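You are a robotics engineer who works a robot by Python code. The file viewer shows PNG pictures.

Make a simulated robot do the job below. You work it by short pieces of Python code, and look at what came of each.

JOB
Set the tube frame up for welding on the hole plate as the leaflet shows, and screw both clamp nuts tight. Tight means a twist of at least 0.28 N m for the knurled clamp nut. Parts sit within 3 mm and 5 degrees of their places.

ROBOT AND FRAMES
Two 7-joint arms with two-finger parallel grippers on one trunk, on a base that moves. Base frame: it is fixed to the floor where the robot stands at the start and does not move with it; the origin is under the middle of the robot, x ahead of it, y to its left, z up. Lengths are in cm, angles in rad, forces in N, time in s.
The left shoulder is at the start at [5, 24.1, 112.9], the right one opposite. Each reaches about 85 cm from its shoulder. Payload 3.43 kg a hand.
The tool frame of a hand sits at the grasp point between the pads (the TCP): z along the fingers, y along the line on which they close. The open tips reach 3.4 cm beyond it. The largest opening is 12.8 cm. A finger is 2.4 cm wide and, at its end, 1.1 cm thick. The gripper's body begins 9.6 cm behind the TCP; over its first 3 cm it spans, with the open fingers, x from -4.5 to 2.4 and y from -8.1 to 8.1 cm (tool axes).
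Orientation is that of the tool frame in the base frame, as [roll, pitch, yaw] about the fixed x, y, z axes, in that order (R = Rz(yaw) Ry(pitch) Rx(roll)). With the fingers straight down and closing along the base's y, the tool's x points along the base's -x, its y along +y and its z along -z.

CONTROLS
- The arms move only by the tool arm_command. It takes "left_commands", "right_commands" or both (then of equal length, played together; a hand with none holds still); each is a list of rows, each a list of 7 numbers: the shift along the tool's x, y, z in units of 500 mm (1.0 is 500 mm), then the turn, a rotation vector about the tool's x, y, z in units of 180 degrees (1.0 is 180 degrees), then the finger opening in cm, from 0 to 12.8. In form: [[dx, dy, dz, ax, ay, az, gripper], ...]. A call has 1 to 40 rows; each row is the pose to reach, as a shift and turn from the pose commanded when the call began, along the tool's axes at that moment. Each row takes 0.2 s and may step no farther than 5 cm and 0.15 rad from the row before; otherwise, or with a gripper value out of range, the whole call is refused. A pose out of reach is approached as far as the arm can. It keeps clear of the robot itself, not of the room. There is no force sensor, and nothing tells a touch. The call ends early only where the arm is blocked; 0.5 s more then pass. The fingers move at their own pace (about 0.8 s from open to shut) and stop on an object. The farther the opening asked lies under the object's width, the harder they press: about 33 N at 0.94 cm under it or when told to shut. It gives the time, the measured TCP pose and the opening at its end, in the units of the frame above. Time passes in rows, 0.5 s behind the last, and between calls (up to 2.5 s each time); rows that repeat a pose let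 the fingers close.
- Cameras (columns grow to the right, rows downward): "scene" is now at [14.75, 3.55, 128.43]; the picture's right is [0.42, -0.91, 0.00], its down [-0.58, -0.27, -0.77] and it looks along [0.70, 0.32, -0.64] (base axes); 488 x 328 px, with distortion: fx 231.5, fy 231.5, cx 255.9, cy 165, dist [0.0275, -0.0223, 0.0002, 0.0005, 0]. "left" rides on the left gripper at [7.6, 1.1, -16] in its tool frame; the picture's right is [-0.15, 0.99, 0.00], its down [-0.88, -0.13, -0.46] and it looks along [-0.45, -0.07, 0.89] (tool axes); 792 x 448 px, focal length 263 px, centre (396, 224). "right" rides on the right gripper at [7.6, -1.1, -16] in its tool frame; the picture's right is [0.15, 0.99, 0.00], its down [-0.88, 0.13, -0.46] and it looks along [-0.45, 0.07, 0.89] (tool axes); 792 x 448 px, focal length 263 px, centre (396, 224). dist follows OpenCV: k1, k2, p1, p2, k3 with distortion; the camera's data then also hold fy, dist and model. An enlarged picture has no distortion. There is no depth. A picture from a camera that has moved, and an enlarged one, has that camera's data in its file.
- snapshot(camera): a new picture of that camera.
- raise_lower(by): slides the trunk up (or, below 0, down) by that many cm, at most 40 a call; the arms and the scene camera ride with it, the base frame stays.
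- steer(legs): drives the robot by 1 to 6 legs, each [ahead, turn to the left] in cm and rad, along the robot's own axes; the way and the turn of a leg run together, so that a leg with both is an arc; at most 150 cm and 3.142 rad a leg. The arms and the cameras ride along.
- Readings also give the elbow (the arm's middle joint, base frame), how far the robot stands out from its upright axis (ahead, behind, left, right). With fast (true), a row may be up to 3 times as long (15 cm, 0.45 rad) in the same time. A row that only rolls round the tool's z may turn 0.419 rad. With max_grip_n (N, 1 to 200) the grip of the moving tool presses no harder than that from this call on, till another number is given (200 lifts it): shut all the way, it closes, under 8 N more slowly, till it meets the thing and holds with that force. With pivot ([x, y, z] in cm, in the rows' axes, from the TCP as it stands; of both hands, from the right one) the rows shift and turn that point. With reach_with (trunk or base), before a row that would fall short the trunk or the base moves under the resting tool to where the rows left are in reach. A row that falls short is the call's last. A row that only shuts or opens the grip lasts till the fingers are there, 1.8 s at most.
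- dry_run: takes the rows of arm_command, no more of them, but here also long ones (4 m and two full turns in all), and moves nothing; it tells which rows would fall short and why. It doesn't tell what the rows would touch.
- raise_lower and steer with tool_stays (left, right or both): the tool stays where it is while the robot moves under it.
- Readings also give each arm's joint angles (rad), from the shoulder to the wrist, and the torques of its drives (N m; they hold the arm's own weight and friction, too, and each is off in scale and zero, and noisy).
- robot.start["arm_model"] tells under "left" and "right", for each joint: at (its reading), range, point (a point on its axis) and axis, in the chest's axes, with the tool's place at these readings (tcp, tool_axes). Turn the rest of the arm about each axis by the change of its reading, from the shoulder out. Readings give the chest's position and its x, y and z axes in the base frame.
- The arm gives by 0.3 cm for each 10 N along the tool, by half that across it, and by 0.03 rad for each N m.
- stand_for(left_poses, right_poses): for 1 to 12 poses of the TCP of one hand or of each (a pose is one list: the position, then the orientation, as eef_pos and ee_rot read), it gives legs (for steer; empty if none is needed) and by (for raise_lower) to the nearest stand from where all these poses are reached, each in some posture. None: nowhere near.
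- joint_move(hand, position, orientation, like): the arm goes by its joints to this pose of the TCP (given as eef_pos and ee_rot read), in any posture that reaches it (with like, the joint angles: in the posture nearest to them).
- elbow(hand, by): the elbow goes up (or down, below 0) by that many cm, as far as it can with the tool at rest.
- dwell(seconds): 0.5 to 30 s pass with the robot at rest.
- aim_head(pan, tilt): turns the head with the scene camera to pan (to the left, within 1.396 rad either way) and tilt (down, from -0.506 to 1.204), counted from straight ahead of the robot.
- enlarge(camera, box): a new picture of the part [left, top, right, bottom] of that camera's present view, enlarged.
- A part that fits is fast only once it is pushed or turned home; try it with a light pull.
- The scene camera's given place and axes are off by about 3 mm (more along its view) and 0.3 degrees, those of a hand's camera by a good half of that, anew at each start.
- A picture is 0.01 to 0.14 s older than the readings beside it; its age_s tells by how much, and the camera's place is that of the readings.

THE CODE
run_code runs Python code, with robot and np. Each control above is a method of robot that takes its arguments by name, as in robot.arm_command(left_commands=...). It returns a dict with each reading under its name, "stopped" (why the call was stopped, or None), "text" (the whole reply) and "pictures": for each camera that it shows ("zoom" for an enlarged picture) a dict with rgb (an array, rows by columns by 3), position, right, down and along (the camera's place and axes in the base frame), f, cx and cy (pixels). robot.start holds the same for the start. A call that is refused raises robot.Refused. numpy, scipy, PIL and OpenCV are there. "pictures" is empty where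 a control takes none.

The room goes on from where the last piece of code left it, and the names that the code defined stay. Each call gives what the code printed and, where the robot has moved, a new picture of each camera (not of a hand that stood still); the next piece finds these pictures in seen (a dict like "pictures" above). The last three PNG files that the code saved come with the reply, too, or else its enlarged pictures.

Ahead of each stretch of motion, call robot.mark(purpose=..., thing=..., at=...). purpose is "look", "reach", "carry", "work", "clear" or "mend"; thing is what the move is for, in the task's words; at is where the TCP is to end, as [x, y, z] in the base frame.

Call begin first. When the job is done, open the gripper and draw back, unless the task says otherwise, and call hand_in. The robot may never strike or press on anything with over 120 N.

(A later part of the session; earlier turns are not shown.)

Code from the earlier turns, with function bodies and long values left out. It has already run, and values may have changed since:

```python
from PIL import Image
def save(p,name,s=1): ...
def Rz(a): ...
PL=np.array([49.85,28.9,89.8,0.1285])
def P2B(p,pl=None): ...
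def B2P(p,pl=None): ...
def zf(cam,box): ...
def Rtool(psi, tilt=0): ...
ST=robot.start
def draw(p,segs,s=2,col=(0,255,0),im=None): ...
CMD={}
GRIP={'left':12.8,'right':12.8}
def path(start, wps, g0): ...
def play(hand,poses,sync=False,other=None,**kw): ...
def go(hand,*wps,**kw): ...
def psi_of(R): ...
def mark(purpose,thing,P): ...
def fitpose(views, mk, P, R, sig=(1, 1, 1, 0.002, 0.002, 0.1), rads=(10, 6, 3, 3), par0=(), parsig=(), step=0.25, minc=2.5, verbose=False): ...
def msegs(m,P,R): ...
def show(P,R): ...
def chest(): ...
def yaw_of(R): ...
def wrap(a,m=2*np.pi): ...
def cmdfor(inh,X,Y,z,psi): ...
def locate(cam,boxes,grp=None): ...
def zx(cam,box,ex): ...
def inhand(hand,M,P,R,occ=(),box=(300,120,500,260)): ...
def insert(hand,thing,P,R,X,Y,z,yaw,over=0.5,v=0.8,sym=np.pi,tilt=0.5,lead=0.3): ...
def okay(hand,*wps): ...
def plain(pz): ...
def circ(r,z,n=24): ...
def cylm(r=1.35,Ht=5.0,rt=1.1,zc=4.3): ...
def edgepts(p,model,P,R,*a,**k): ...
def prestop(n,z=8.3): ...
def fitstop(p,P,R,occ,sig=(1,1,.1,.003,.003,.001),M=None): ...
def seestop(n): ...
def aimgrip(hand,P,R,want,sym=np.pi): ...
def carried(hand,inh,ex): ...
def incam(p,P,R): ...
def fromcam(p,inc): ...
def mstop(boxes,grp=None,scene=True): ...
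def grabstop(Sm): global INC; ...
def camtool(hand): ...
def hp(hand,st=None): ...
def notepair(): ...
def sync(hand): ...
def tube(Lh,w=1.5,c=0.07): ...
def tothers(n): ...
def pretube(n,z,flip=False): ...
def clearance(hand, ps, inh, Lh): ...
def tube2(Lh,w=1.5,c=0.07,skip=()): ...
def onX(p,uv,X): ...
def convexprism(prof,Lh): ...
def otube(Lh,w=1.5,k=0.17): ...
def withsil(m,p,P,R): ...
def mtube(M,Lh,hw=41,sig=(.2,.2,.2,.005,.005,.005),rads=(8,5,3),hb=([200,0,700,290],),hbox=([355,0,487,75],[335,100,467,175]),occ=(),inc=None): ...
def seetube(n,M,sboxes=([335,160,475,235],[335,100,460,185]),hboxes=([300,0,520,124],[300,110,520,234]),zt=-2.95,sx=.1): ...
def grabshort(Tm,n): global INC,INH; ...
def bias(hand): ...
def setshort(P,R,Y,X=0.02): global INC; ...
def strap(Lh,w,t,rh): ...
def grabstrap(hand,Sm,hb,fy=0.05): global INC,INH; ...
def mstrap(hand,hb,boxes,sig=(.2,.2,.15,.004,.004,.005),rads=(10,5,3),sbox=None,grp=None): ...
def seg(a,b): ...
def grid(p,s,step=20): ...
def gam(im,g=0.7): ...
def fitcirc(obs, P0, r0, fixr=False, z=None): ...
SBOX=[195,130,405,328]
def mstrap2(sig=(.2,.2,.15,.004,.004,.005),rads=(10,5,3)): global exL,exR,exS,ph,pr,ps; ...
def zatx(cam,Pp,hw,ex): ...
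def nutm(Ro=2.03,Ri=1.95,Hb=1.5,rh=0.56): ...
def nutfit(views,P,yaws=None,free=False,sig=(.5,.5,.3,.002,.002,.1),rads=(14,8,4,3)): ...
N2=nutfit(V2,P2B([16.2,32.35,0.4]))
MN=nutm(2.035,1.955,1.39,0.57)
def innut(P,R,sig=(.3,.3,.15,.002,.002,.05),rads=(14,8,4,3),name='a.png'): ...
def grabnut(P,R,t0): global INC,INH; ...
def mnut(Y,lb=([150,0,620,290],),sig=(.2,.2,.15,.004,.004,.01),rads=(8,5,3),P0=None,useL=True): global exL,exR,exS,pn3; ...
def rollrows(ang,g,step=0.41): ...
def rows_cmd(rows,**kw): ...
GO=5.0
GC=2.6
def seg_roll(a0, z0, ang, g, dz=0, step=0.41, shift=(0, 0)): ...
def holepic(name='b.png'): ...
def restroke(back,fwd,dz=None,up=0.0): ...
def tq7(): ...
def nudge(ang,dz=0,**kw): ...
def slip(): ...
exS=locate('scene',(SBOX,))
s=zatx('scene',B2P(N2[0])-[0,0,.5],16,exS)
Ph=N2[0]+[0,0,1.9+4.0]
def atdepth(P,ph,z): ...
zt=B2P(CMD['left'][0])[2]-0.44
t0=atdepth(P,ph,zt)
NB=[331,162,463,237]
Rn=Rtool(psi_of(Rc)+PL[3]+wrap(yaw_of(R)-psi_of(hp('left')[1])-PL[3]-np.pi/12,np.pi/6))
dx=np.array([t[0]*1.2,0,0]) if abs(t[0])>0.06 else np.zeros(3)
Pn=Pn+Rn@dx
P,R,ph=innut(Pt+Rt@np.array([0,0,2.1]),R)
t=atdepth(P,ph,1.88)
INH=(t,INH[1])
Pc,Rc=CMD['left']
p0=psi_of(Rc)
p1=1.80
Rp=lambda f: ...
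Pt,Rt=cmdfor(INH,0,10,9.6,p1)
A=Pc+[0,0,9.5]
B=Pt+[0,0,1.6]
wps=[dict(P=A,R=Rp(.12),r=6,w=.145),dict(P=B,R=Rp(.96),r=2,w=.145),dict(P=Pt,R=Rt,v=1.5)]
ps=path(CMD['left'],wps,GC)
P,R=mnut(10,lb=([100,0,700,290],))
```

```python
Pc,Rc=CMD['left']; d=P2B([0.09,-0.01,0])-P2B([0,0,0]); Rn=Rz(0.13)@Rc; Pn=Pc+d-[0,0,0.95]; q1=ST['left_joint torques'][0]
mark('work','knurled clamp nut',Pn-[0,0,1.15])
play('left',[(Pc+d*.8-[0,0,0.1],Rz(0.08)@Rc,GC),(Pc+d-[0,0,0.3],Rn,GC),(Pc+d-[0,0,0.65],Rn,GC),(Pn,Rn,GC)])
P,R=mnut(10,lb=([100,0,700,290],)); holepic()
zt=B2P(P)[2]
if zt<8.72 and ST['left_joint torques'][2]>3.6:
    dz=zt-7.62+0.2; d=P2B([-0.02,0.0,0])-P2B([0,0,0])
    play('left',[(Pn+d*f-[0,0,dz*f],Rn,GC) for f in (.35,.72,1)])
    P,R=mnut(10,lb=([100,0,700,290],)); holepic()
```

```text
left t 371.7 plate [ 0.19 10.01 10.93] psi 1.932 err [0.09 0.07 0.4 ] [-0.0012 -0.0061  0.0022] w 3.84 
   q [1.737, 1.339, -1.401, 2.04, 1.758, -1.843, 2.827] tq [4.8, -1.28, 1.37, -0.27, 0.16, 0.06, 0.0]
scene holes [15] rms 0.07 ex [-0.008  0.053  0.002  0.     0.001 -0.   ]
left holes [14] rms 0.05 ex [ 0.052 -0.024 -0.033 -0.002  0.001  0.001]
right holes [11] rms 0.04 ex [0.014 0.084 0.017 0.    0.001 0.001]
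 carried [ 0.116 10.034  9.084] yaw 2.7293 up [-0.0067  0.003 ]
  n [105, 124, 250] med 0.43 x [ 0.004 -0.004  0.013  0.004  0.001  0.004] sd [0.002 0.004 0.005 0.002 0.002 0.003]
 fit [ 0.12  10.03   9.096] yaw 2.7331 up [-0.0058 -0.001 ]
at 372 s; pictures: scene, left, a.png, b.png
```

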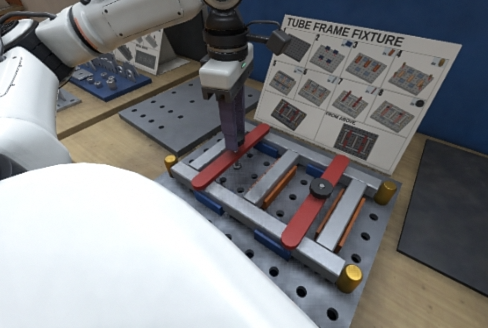

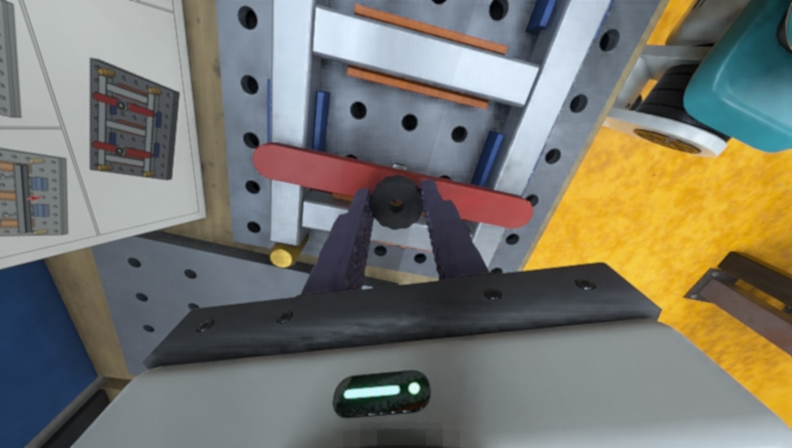

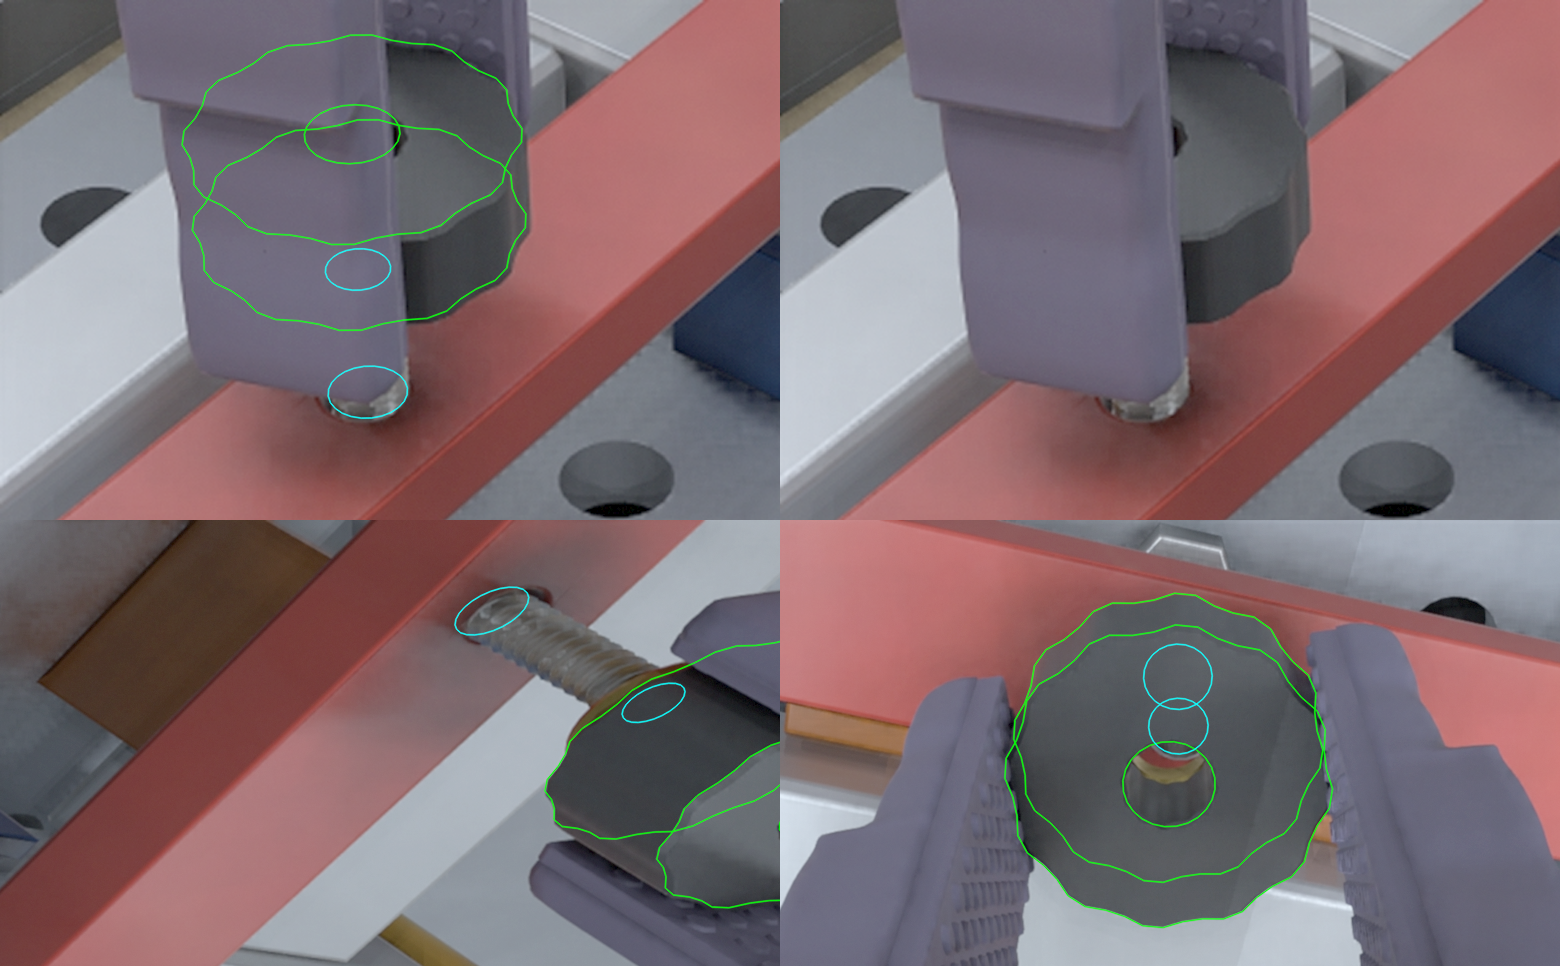

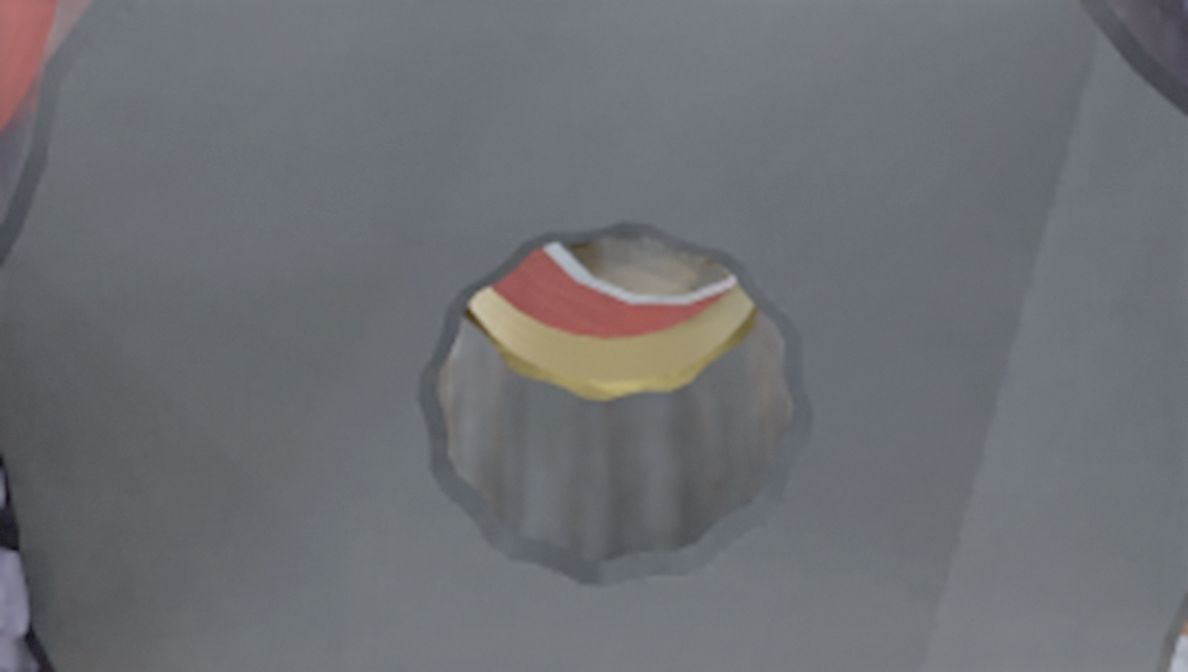

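```python
Pc,Rc=CMD['left']; d=P2B([-0.13,-0.025,0])-P2B([0,0,0]); Pn=Pc+d
mark('mend','knurled clamp nut',Pn)
play('left',[(Pc+d*.5+[0,0,0.36],Rc,GC),(Pc+d+[0,0,0.44],Rc,GC),(Pc+d+[0,0,0.34],Rc,GC),(Pn,Rc,GC)])
P,R=mnut(10,lb=([100,0,700,290],)); holepic()
zt=B2P(P)[2]
if zt<8.8 and ST['left_joint torques'][2]>3.6:
    dz=zt-7.62+0.2; mark('work','knurled clamp nut',Pn-[0,0,dz])
    play('left',[(Pn-[0,0,dz*f],Rc,GC) for f in (.35,.72,1)])
    P,R=mnut(10,lb=([100,0,700,290],)); holepic()
```

```text
left t 372.7 plate [-0.02 10.01 10.56] psi 1.930 err [0.01 0.1  0.03] [ 0.0029  0.0012 -0.0001] w 3.83 
   q [1.728, 1.342, -1.403, 2.051, 1.756, -1.84, 2.833] tq [9.03, -0.76, 4.84, -0.58, 0.0, 0.11, -0.03]
scene holes [14] rms 0.03 ex [ 0.02   0.065 -0.027  0.001  0.    -0.   ]
left holes [14] rms 0.06 ex [ 0.047 -0.025 -0.041  0.001  0.    -0.   ]
right holes [11] rms 0.04 ex [ 0.008  0.028 -0.021 -0.001  0.001 -0.   ]
 carried [-0.08   9.989  8.69 ] yaw 2.7279 up [-0.0009  0.0017]
  n [118, 158, 252] med 0.44 x [ 0.01   0.003 -0.007  0.005  0.01   0.005] sd [0.002 0.004 0.004 0.002 0.002 0.003]
 fit [-0.069  9.991  8.683] yaw 2.7330 up [ 0.0079 -0.0048]
left t 373.6 plate [ 0.06 10.02  9.59] psi 1.929 err [0.09 0.11 0.32] [ 0.0032  0.0029 -0.0007] w 3.81 
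   q [1.705, 1.346, -1.412, 2.054, 1.737, -1.815, 2.826] tq [6.57, -1.95, 3.05, -1.13, -0.49, 1.04, 0.05]
scene holes [15] rms 0.06 ex [-0.014  0.073 -0.019  0.001  0.001 -0.   ]
left holes [13] rms 0.05 ex [ 0.092 -0.059  0.001  0.001 -0.001 -0.   ]
right holes [11] rms 0.03 ex [-0.021 -0.186 -0.013 -0.    -0.001  0.001]
 carried [-0.025  9.997  7.676] yaw 2.7268 up [-0.0002  0.0007]
  n [109, 214, 246] med 0.43 x [ 0.01  -0.013  0.047  0.011  0.005  0.016] sd [0.002 0.003 0.003 0.001 0.002 0.003]
 fit [-0.017  9.983  7.723] yaw 2.7424 up [ 0.0036 -0.011 ]
at 374 s; pictures: scene, left, a.png, b.png
```

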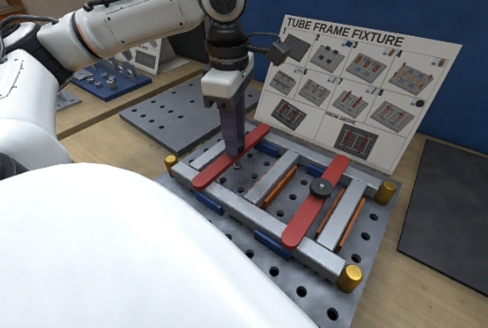

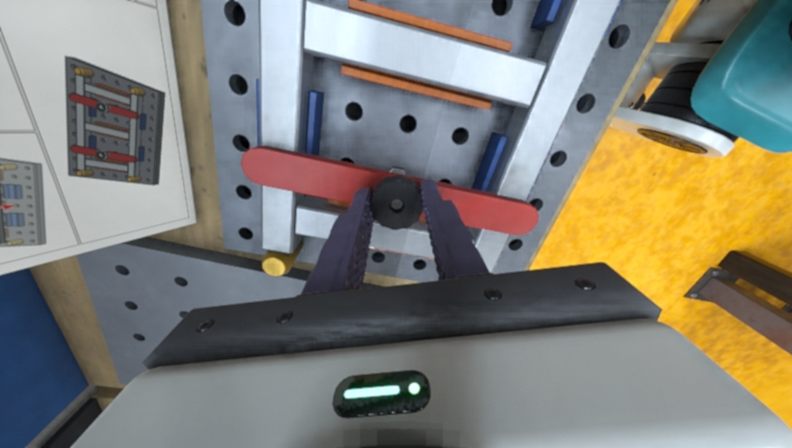

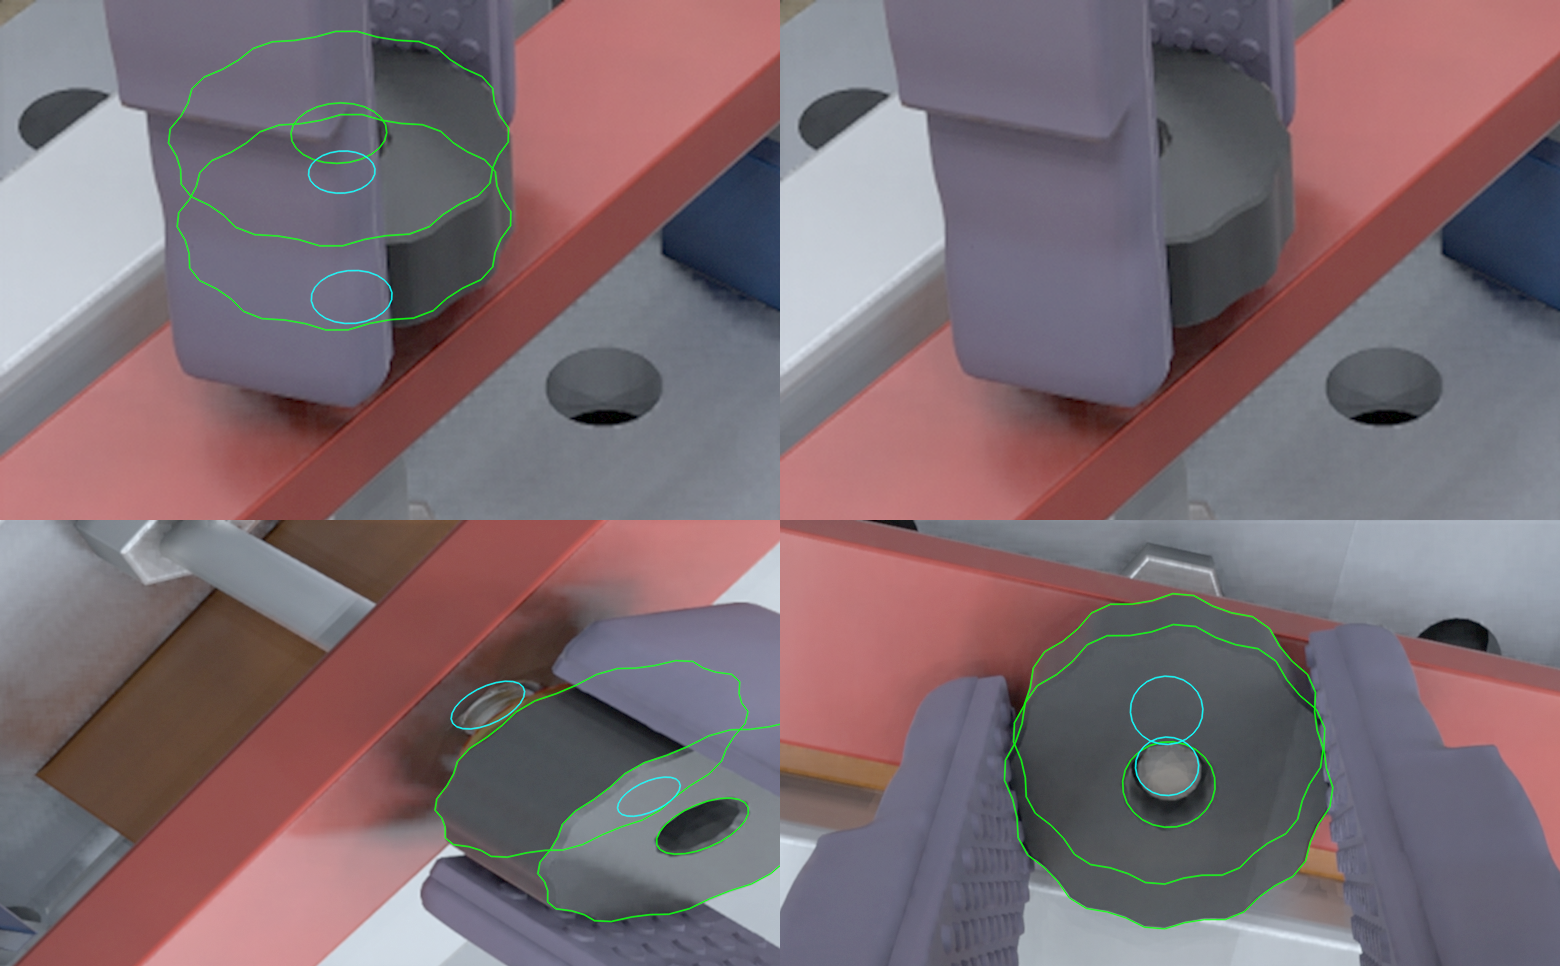

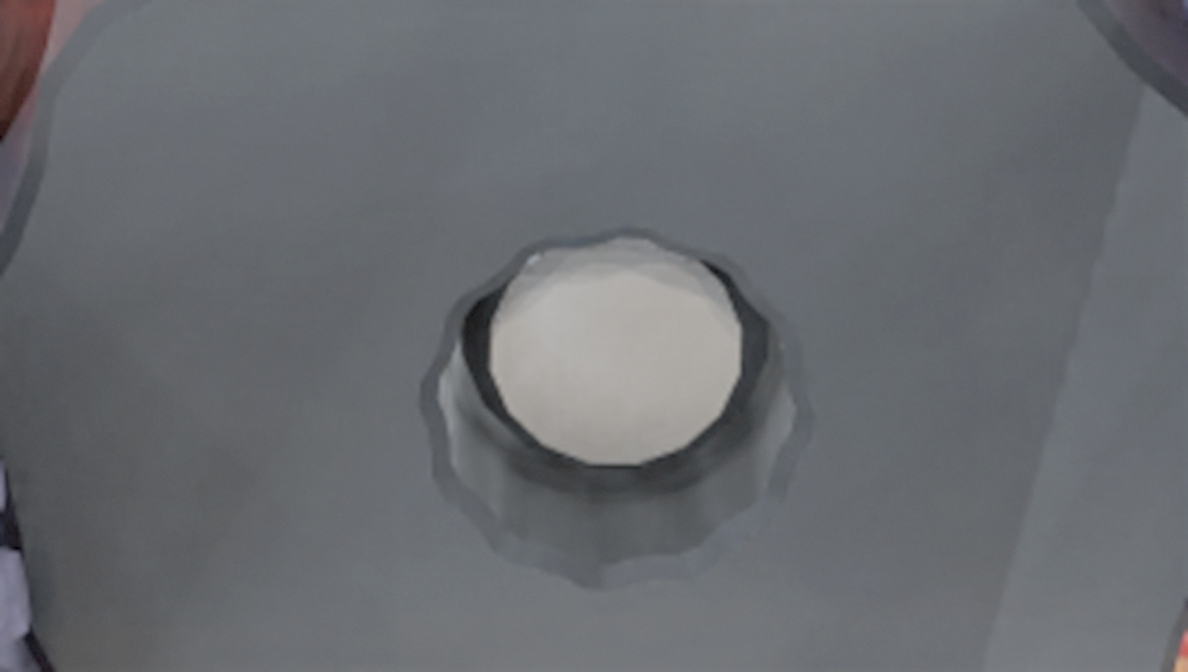

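```python
rows=rollrows(5.66,GC); t=robot.dry_run(left_commands=rows)['text']; assert t.startswith('every row'),t
mark('work','knurled clamp nut',CMD['left'][0]); rows_cmd(rows)
P,R=mnut(10,lb=([100,0,700,290],)); holepic()
```

```text
left t 377.1 plate [0.04 9.96 9.45] psi 2.554 err [0.06 0.05 0.18] [ 0.0024 -0.0026  0.0004] w 3.77 
   q [1.677, 1.349, -1.372, 2.059, 1.735, -1.826, -2.829] tq [8.47, -0.56, 4.16, -0.26, 0.05, 0.02, -0.07]
scene holes [15] rms 0.04 ex [ 0.004  0.072 -0.027  0.001  0.    -0.   ]
left holes [10] rms 0.14 ex [-0.03   0.023  0.073  0.001  0.004 -0.003]
right holes [11] rms 0.04 ex [-0.032 -0.085  0.066  0.001  0.001 -0.001]
 carried [-0.056  9.998  7.508] yaw -2.9276 up [-0.0056  0.0008]
  n [111, 113, 250] med 0.38 x [ 0.017 -0.01   0.056  0.005  0.001  0.033] sd [0.002 0.003 0.004 0.002 0.002 0.003]
 fit [-0.04   9.986  7.564] yaw -2.8948 up [-0.0047 -0.0043]
at 377 s; pictures: scene, left, a.png, b.png
```

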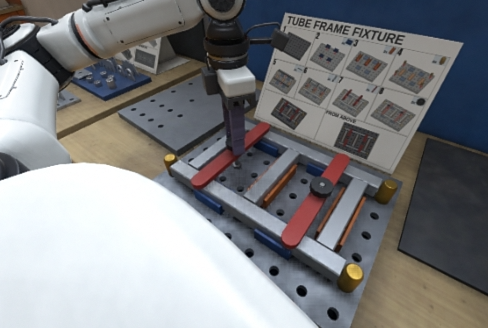

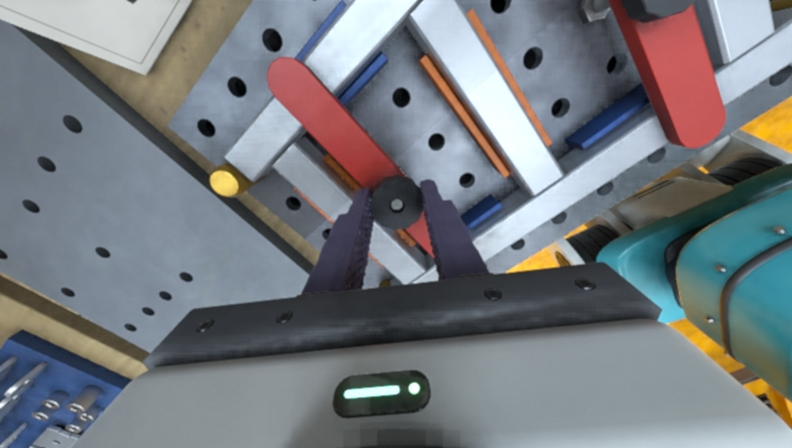

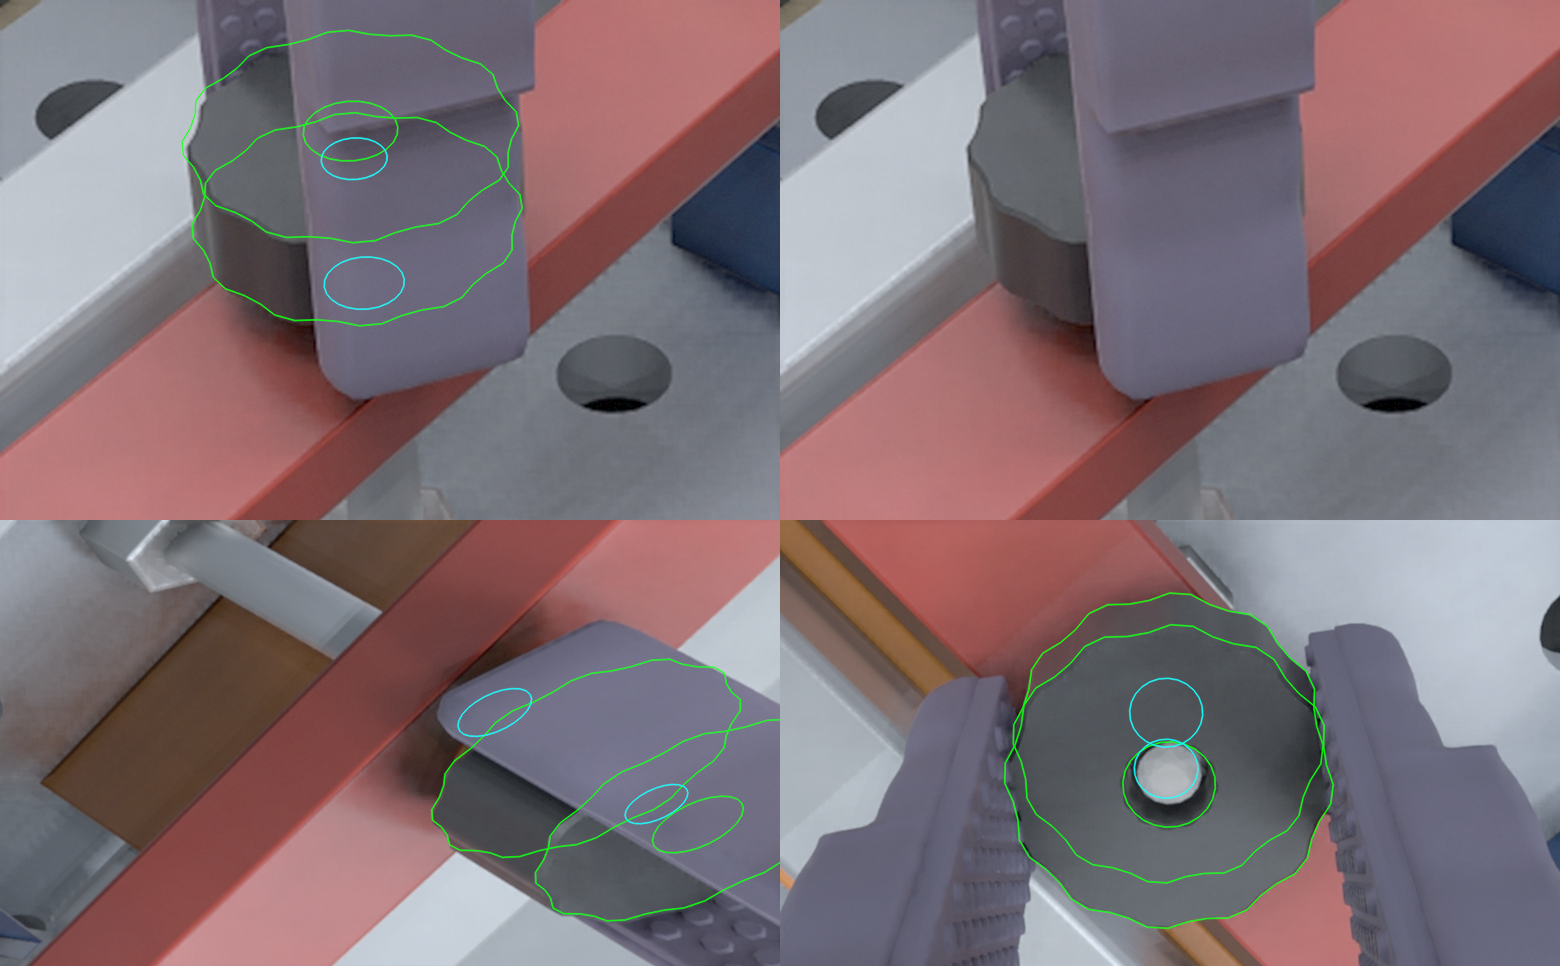

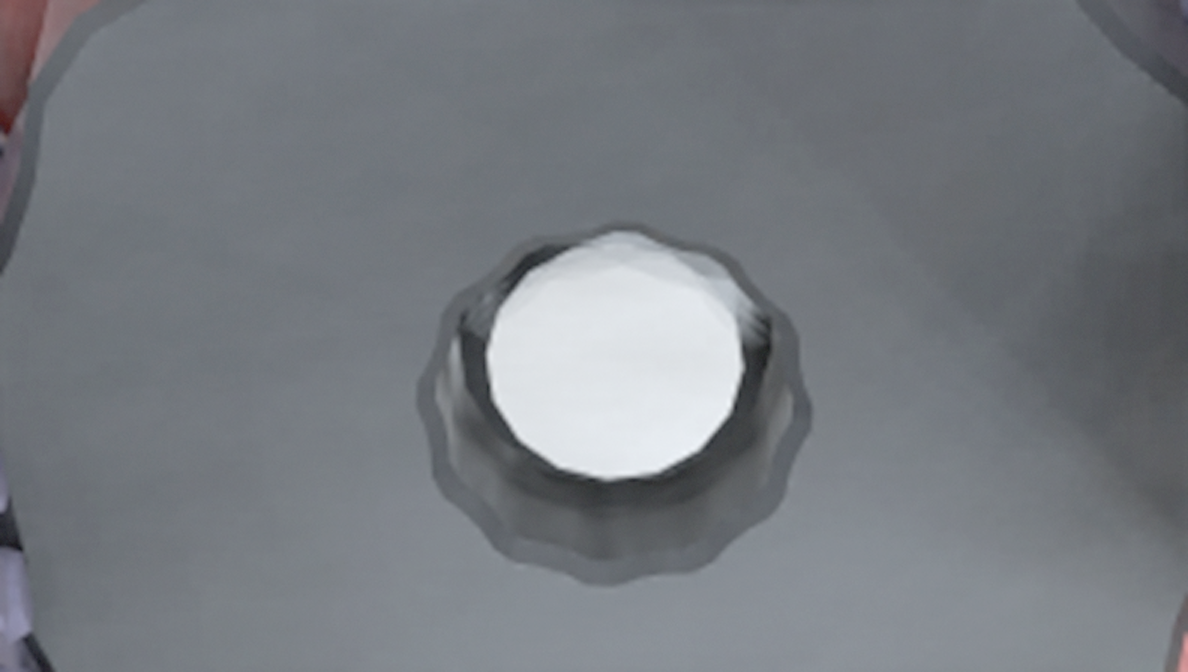

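```python
tot=5.66; S=10*np.pi/6
for k,(bk,up,dz) in enumerate([(S+0.04,0.1,0.11),(S,0.0,0.11),(S,0.0,0.11)]):
    r=restroke(bk,S,dz=dz,up=up); tot+=S
    holepic('abc'[k]+'.png'); slip()
    if r.get('stopped') or abs(tq7())>0.14: break
print(tot)
```

```text
left t 384.9 plate [ 0.02 10.01  9.21] psi 2.597 err [ 0.04  0.1  -0.05] [ 0.0011 -0.0034  0.0035] w 3.71 
   q [1.662, 1.351, -1.361, 2.063, 1.73, -1.82, -2.787] tq [8.31, -1.03, 4.61, -0.07, 0.51, -0.11, -0.01]
    nut in hand -0.233 nut yaw mod 30 0.008
left t 392.5 plate [ 0.08 10.01  9.06] psi 2.596 err [ 0.11  0.09 -0.09] [-0.0024 -0.0013  0.0032] w 3.92 
   q [1.642, 1.356, -1.356, 2.07, 1.723, -1.808, -2.789] tq [8.75, -1.62, 5.28, 0.57, 1.1, 0.01, -0.06]
    nut in hand 0.033 nut yaw mod 30 -0.251
left t 400.3 plate [1.000e-02 1.002e+01 9.010e+00] psi 2.593 err [ 0.03  0.11 -0.03] [-0.0024 -0.0074 -0.0004] w 3.79 
   q [1.676, 1.356, -1.381, 2.068, 1.728, -1.81, -2.793] tq [7.44, -0.32, 4.07, 0.22, 0.48, -0.32, -0.05]
    nut in hand -0.182 nut yaw mod 30 0.055
21.36796326794897
at 400 s; pictures: scene, left, a.png, b.png, c.png
```

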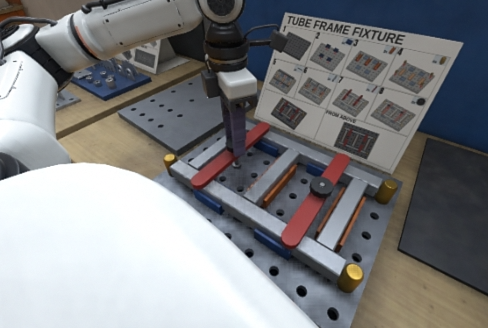

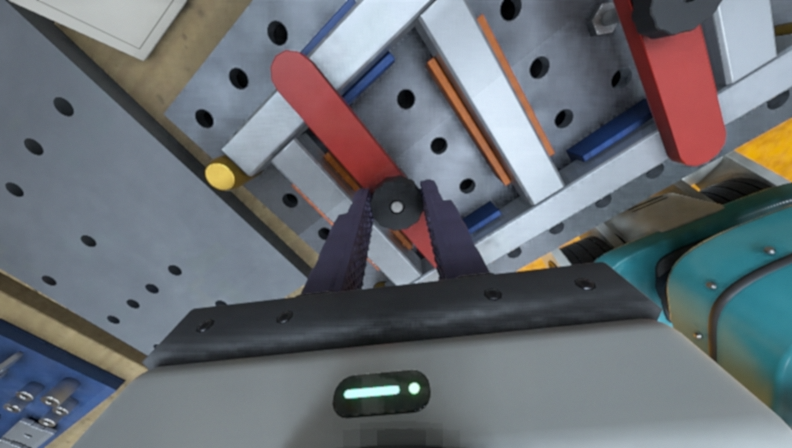

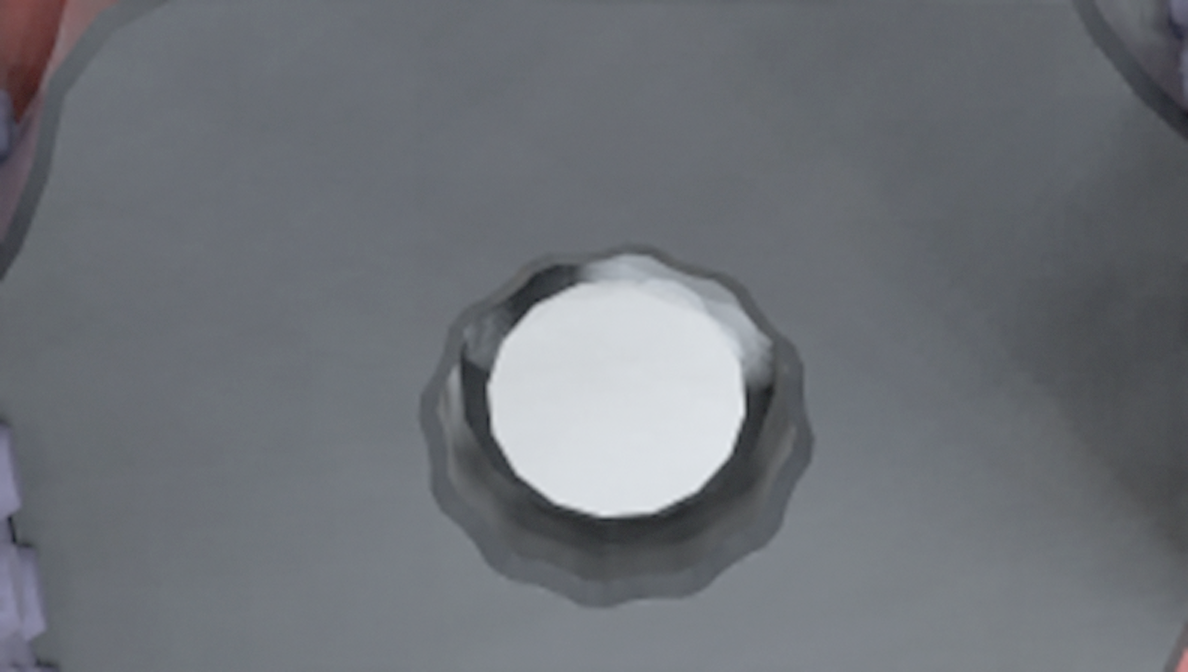

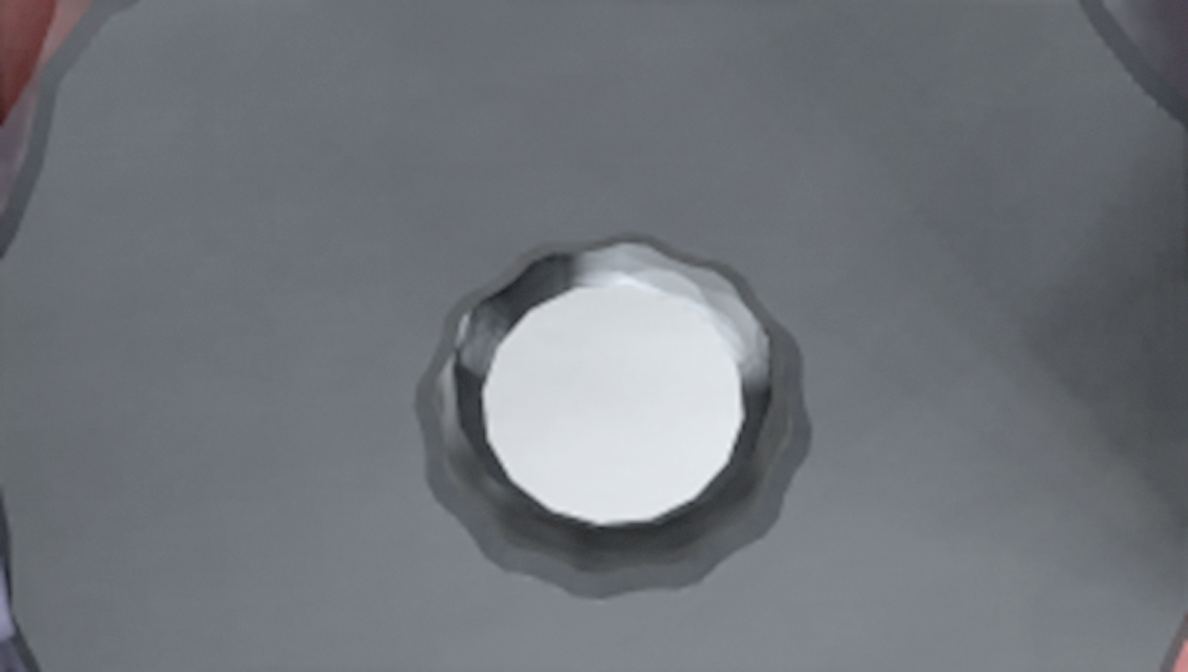

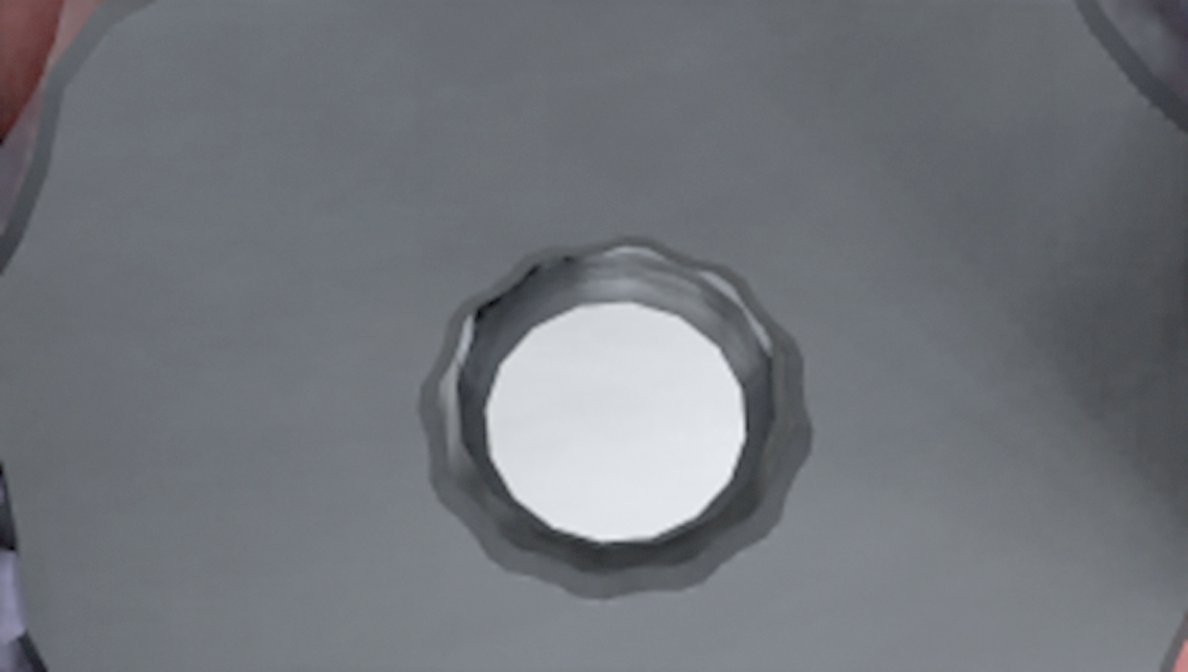

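```python
r=restroke(S,3.65,dz=0.07,up=0.03); last=3.65; holepic('a.png')
while abs(tq7())<0.47 and last<5.15:
    a=float(np.clip((0.5-abs(tq7()))/0.45,0.14,0.5)); a=min(a,5.25-last); nudge(a); last+=a
print(last); holepic(); save(zf('left',NB),'c.png')
```

```text
left t 407.3 plate [ 0.1  10.14  8.84] psi -2.098 err [ 0.13  0.23 -0.16] [ 0.0056 -0.0002  0.0065] w 3.66 
   q [1.667, 1.354, -1.386, 2.066, 1.721, -1.808, -1.201] tq [8.5, -2.24, 5.13, 0.03, 0.53, 0.5, -0.18]
  +0.50 t 408.2 q7 -1.686 lag 0.016 w 3.74 tq [9.29, -2.07, 5.78, 0.31, 0.55, 0.58, -0.55]
4.15
at 408 s; pictures: scene, left, a.png, b.png, c.png
```

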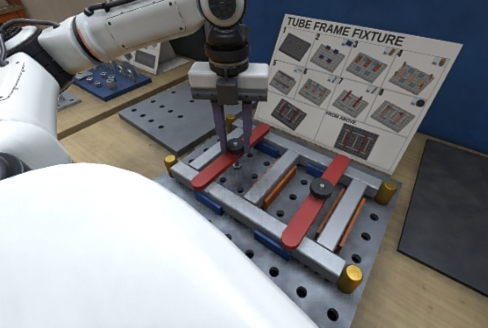

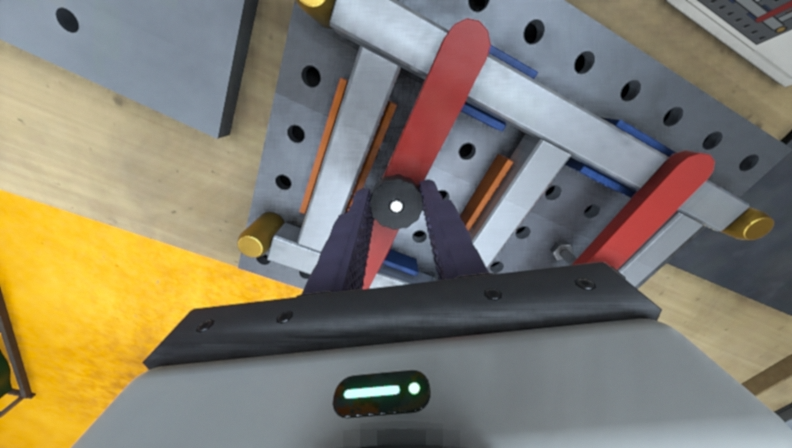

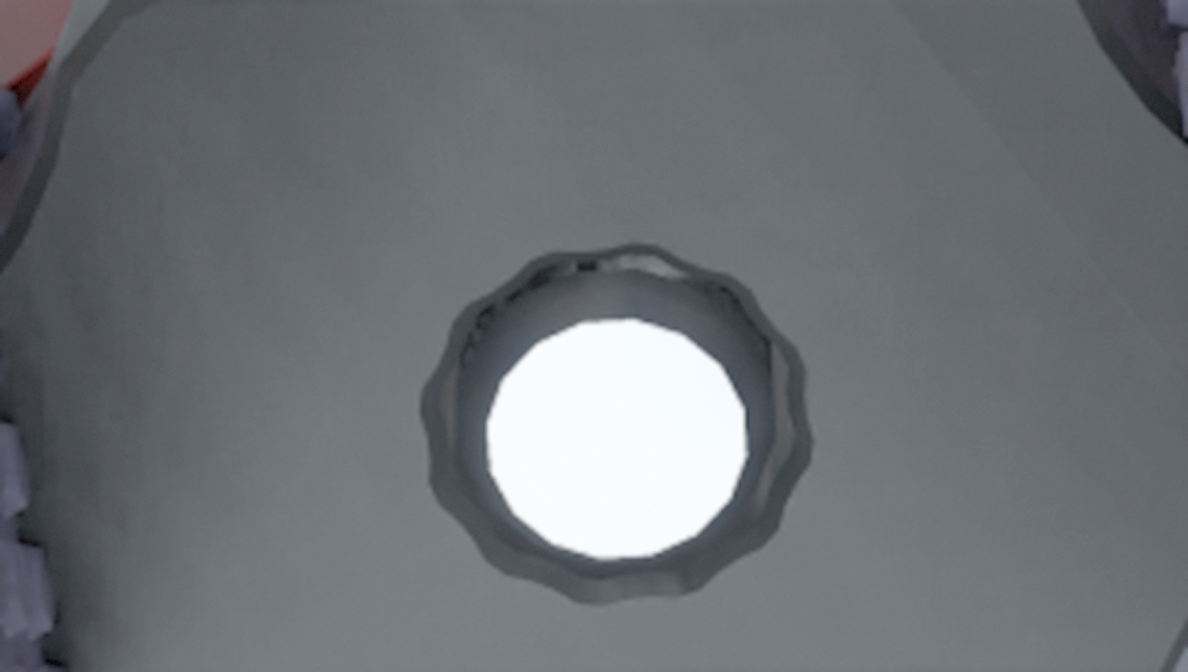

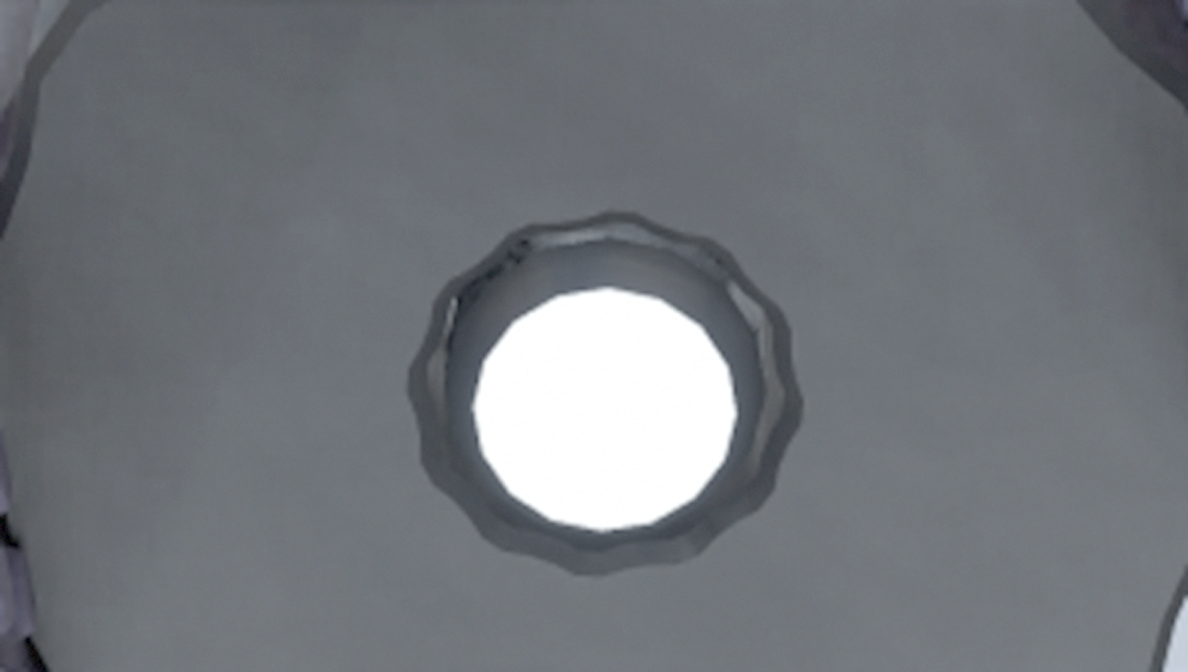

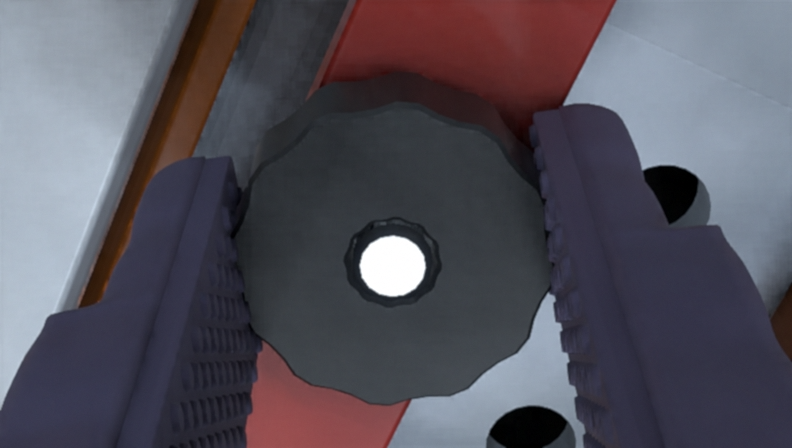

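```python
Pc,Rc=CMD['left']; Pe=P2B([-12,30,16])
wps=[dict(P=Pc+[0,0,6],v=3.5,r=3,g=5.8),dict(P=Pe,g=7)]
okay('left',*wps); mark('clear','knurled clamp nut',Pe)
play('left',[(Pc,Rc,GO+.2)]+path((Pc,Rc),wps,GO+.2),max_grip_n=200)
exS=locate('scene',(SBOX,))
Image.fromarray(draw(zx('scene',[155,105,405,300],exS),[],3)).save('a.png')
```

```text
Traceback (most recent call last):
  File "code149", line 3, in <module>
    okay('left',*wps); mark('clear','knurled clamp nut',Pe)
    ~~~~^^^^^^^^^^^^^
  File "code44", line 11, in okay
    assert t.startswith('every row'),t
           ~~~~~~~~~~~~^^^^^^^^^^^^^
AssertionError: left hand would fall short: row 5, 6, 7, 8, 9, 10 (row 5: joint 6 at its end (1 is at the shoulder); short by 0.7 cm and 0.0 rad; another posture of the arm reaches the last pose; with reach_with the robot looks for a place from which the rows are in reach)
at 408 s; pictures: scene
```

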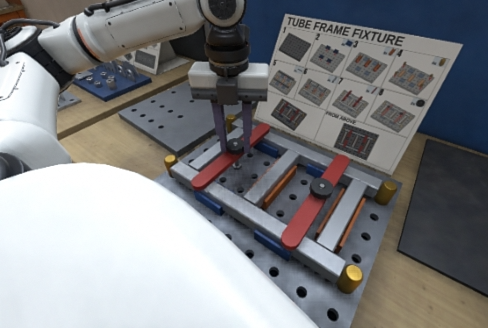

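```python
Pc,Rc=CMD['left']; ok=None
for up,e in [(4.6,[-9,34,14]),(4.3,[-6,35,13.5]),(4.0,[-3,36,13])]:
    Pe=P2B(e); wps=[dict(P=Pc+[0,0,up],v=3.5,r=2,g=5.8),dict(P=Pe,g=7)]
    try: okay('left',*wps); ok=e; break
    except AssertionError as x: print(e,str(x)[:110])
assert ok; mark('clear','knurled clamp nut',Pe)
play('left',[(Pc,Rc,GO+.2)]+path((Pc,Rc),wps,GO+.2),max_grip_n=200)
exS=locate('scene',(SBOX,))
Image.fromarray(draw(zx('scene',[140,105,430,300],exS),[],3)).save('a.png')
```

```text
left t 411.1 plate [-9.13 34.1  13.67] psi -2.605 err [-0.13  0.1  -0.33] [-0.0035 -0.0018 -0.0009] w 6.94 
   q [1.388, 1.939, -1.018, 1.794, 1.731, -1.925, -2.536] tq [3.07, 3.13, 5.3, -0.42, -0.03, -0.08, 0.05]
scene holes [15] rms 0.05 ex [ 0.008  0.076 -0.012  0.001  0.    -0.   ]
at 411 s; pictures: scene, left, a.png
```

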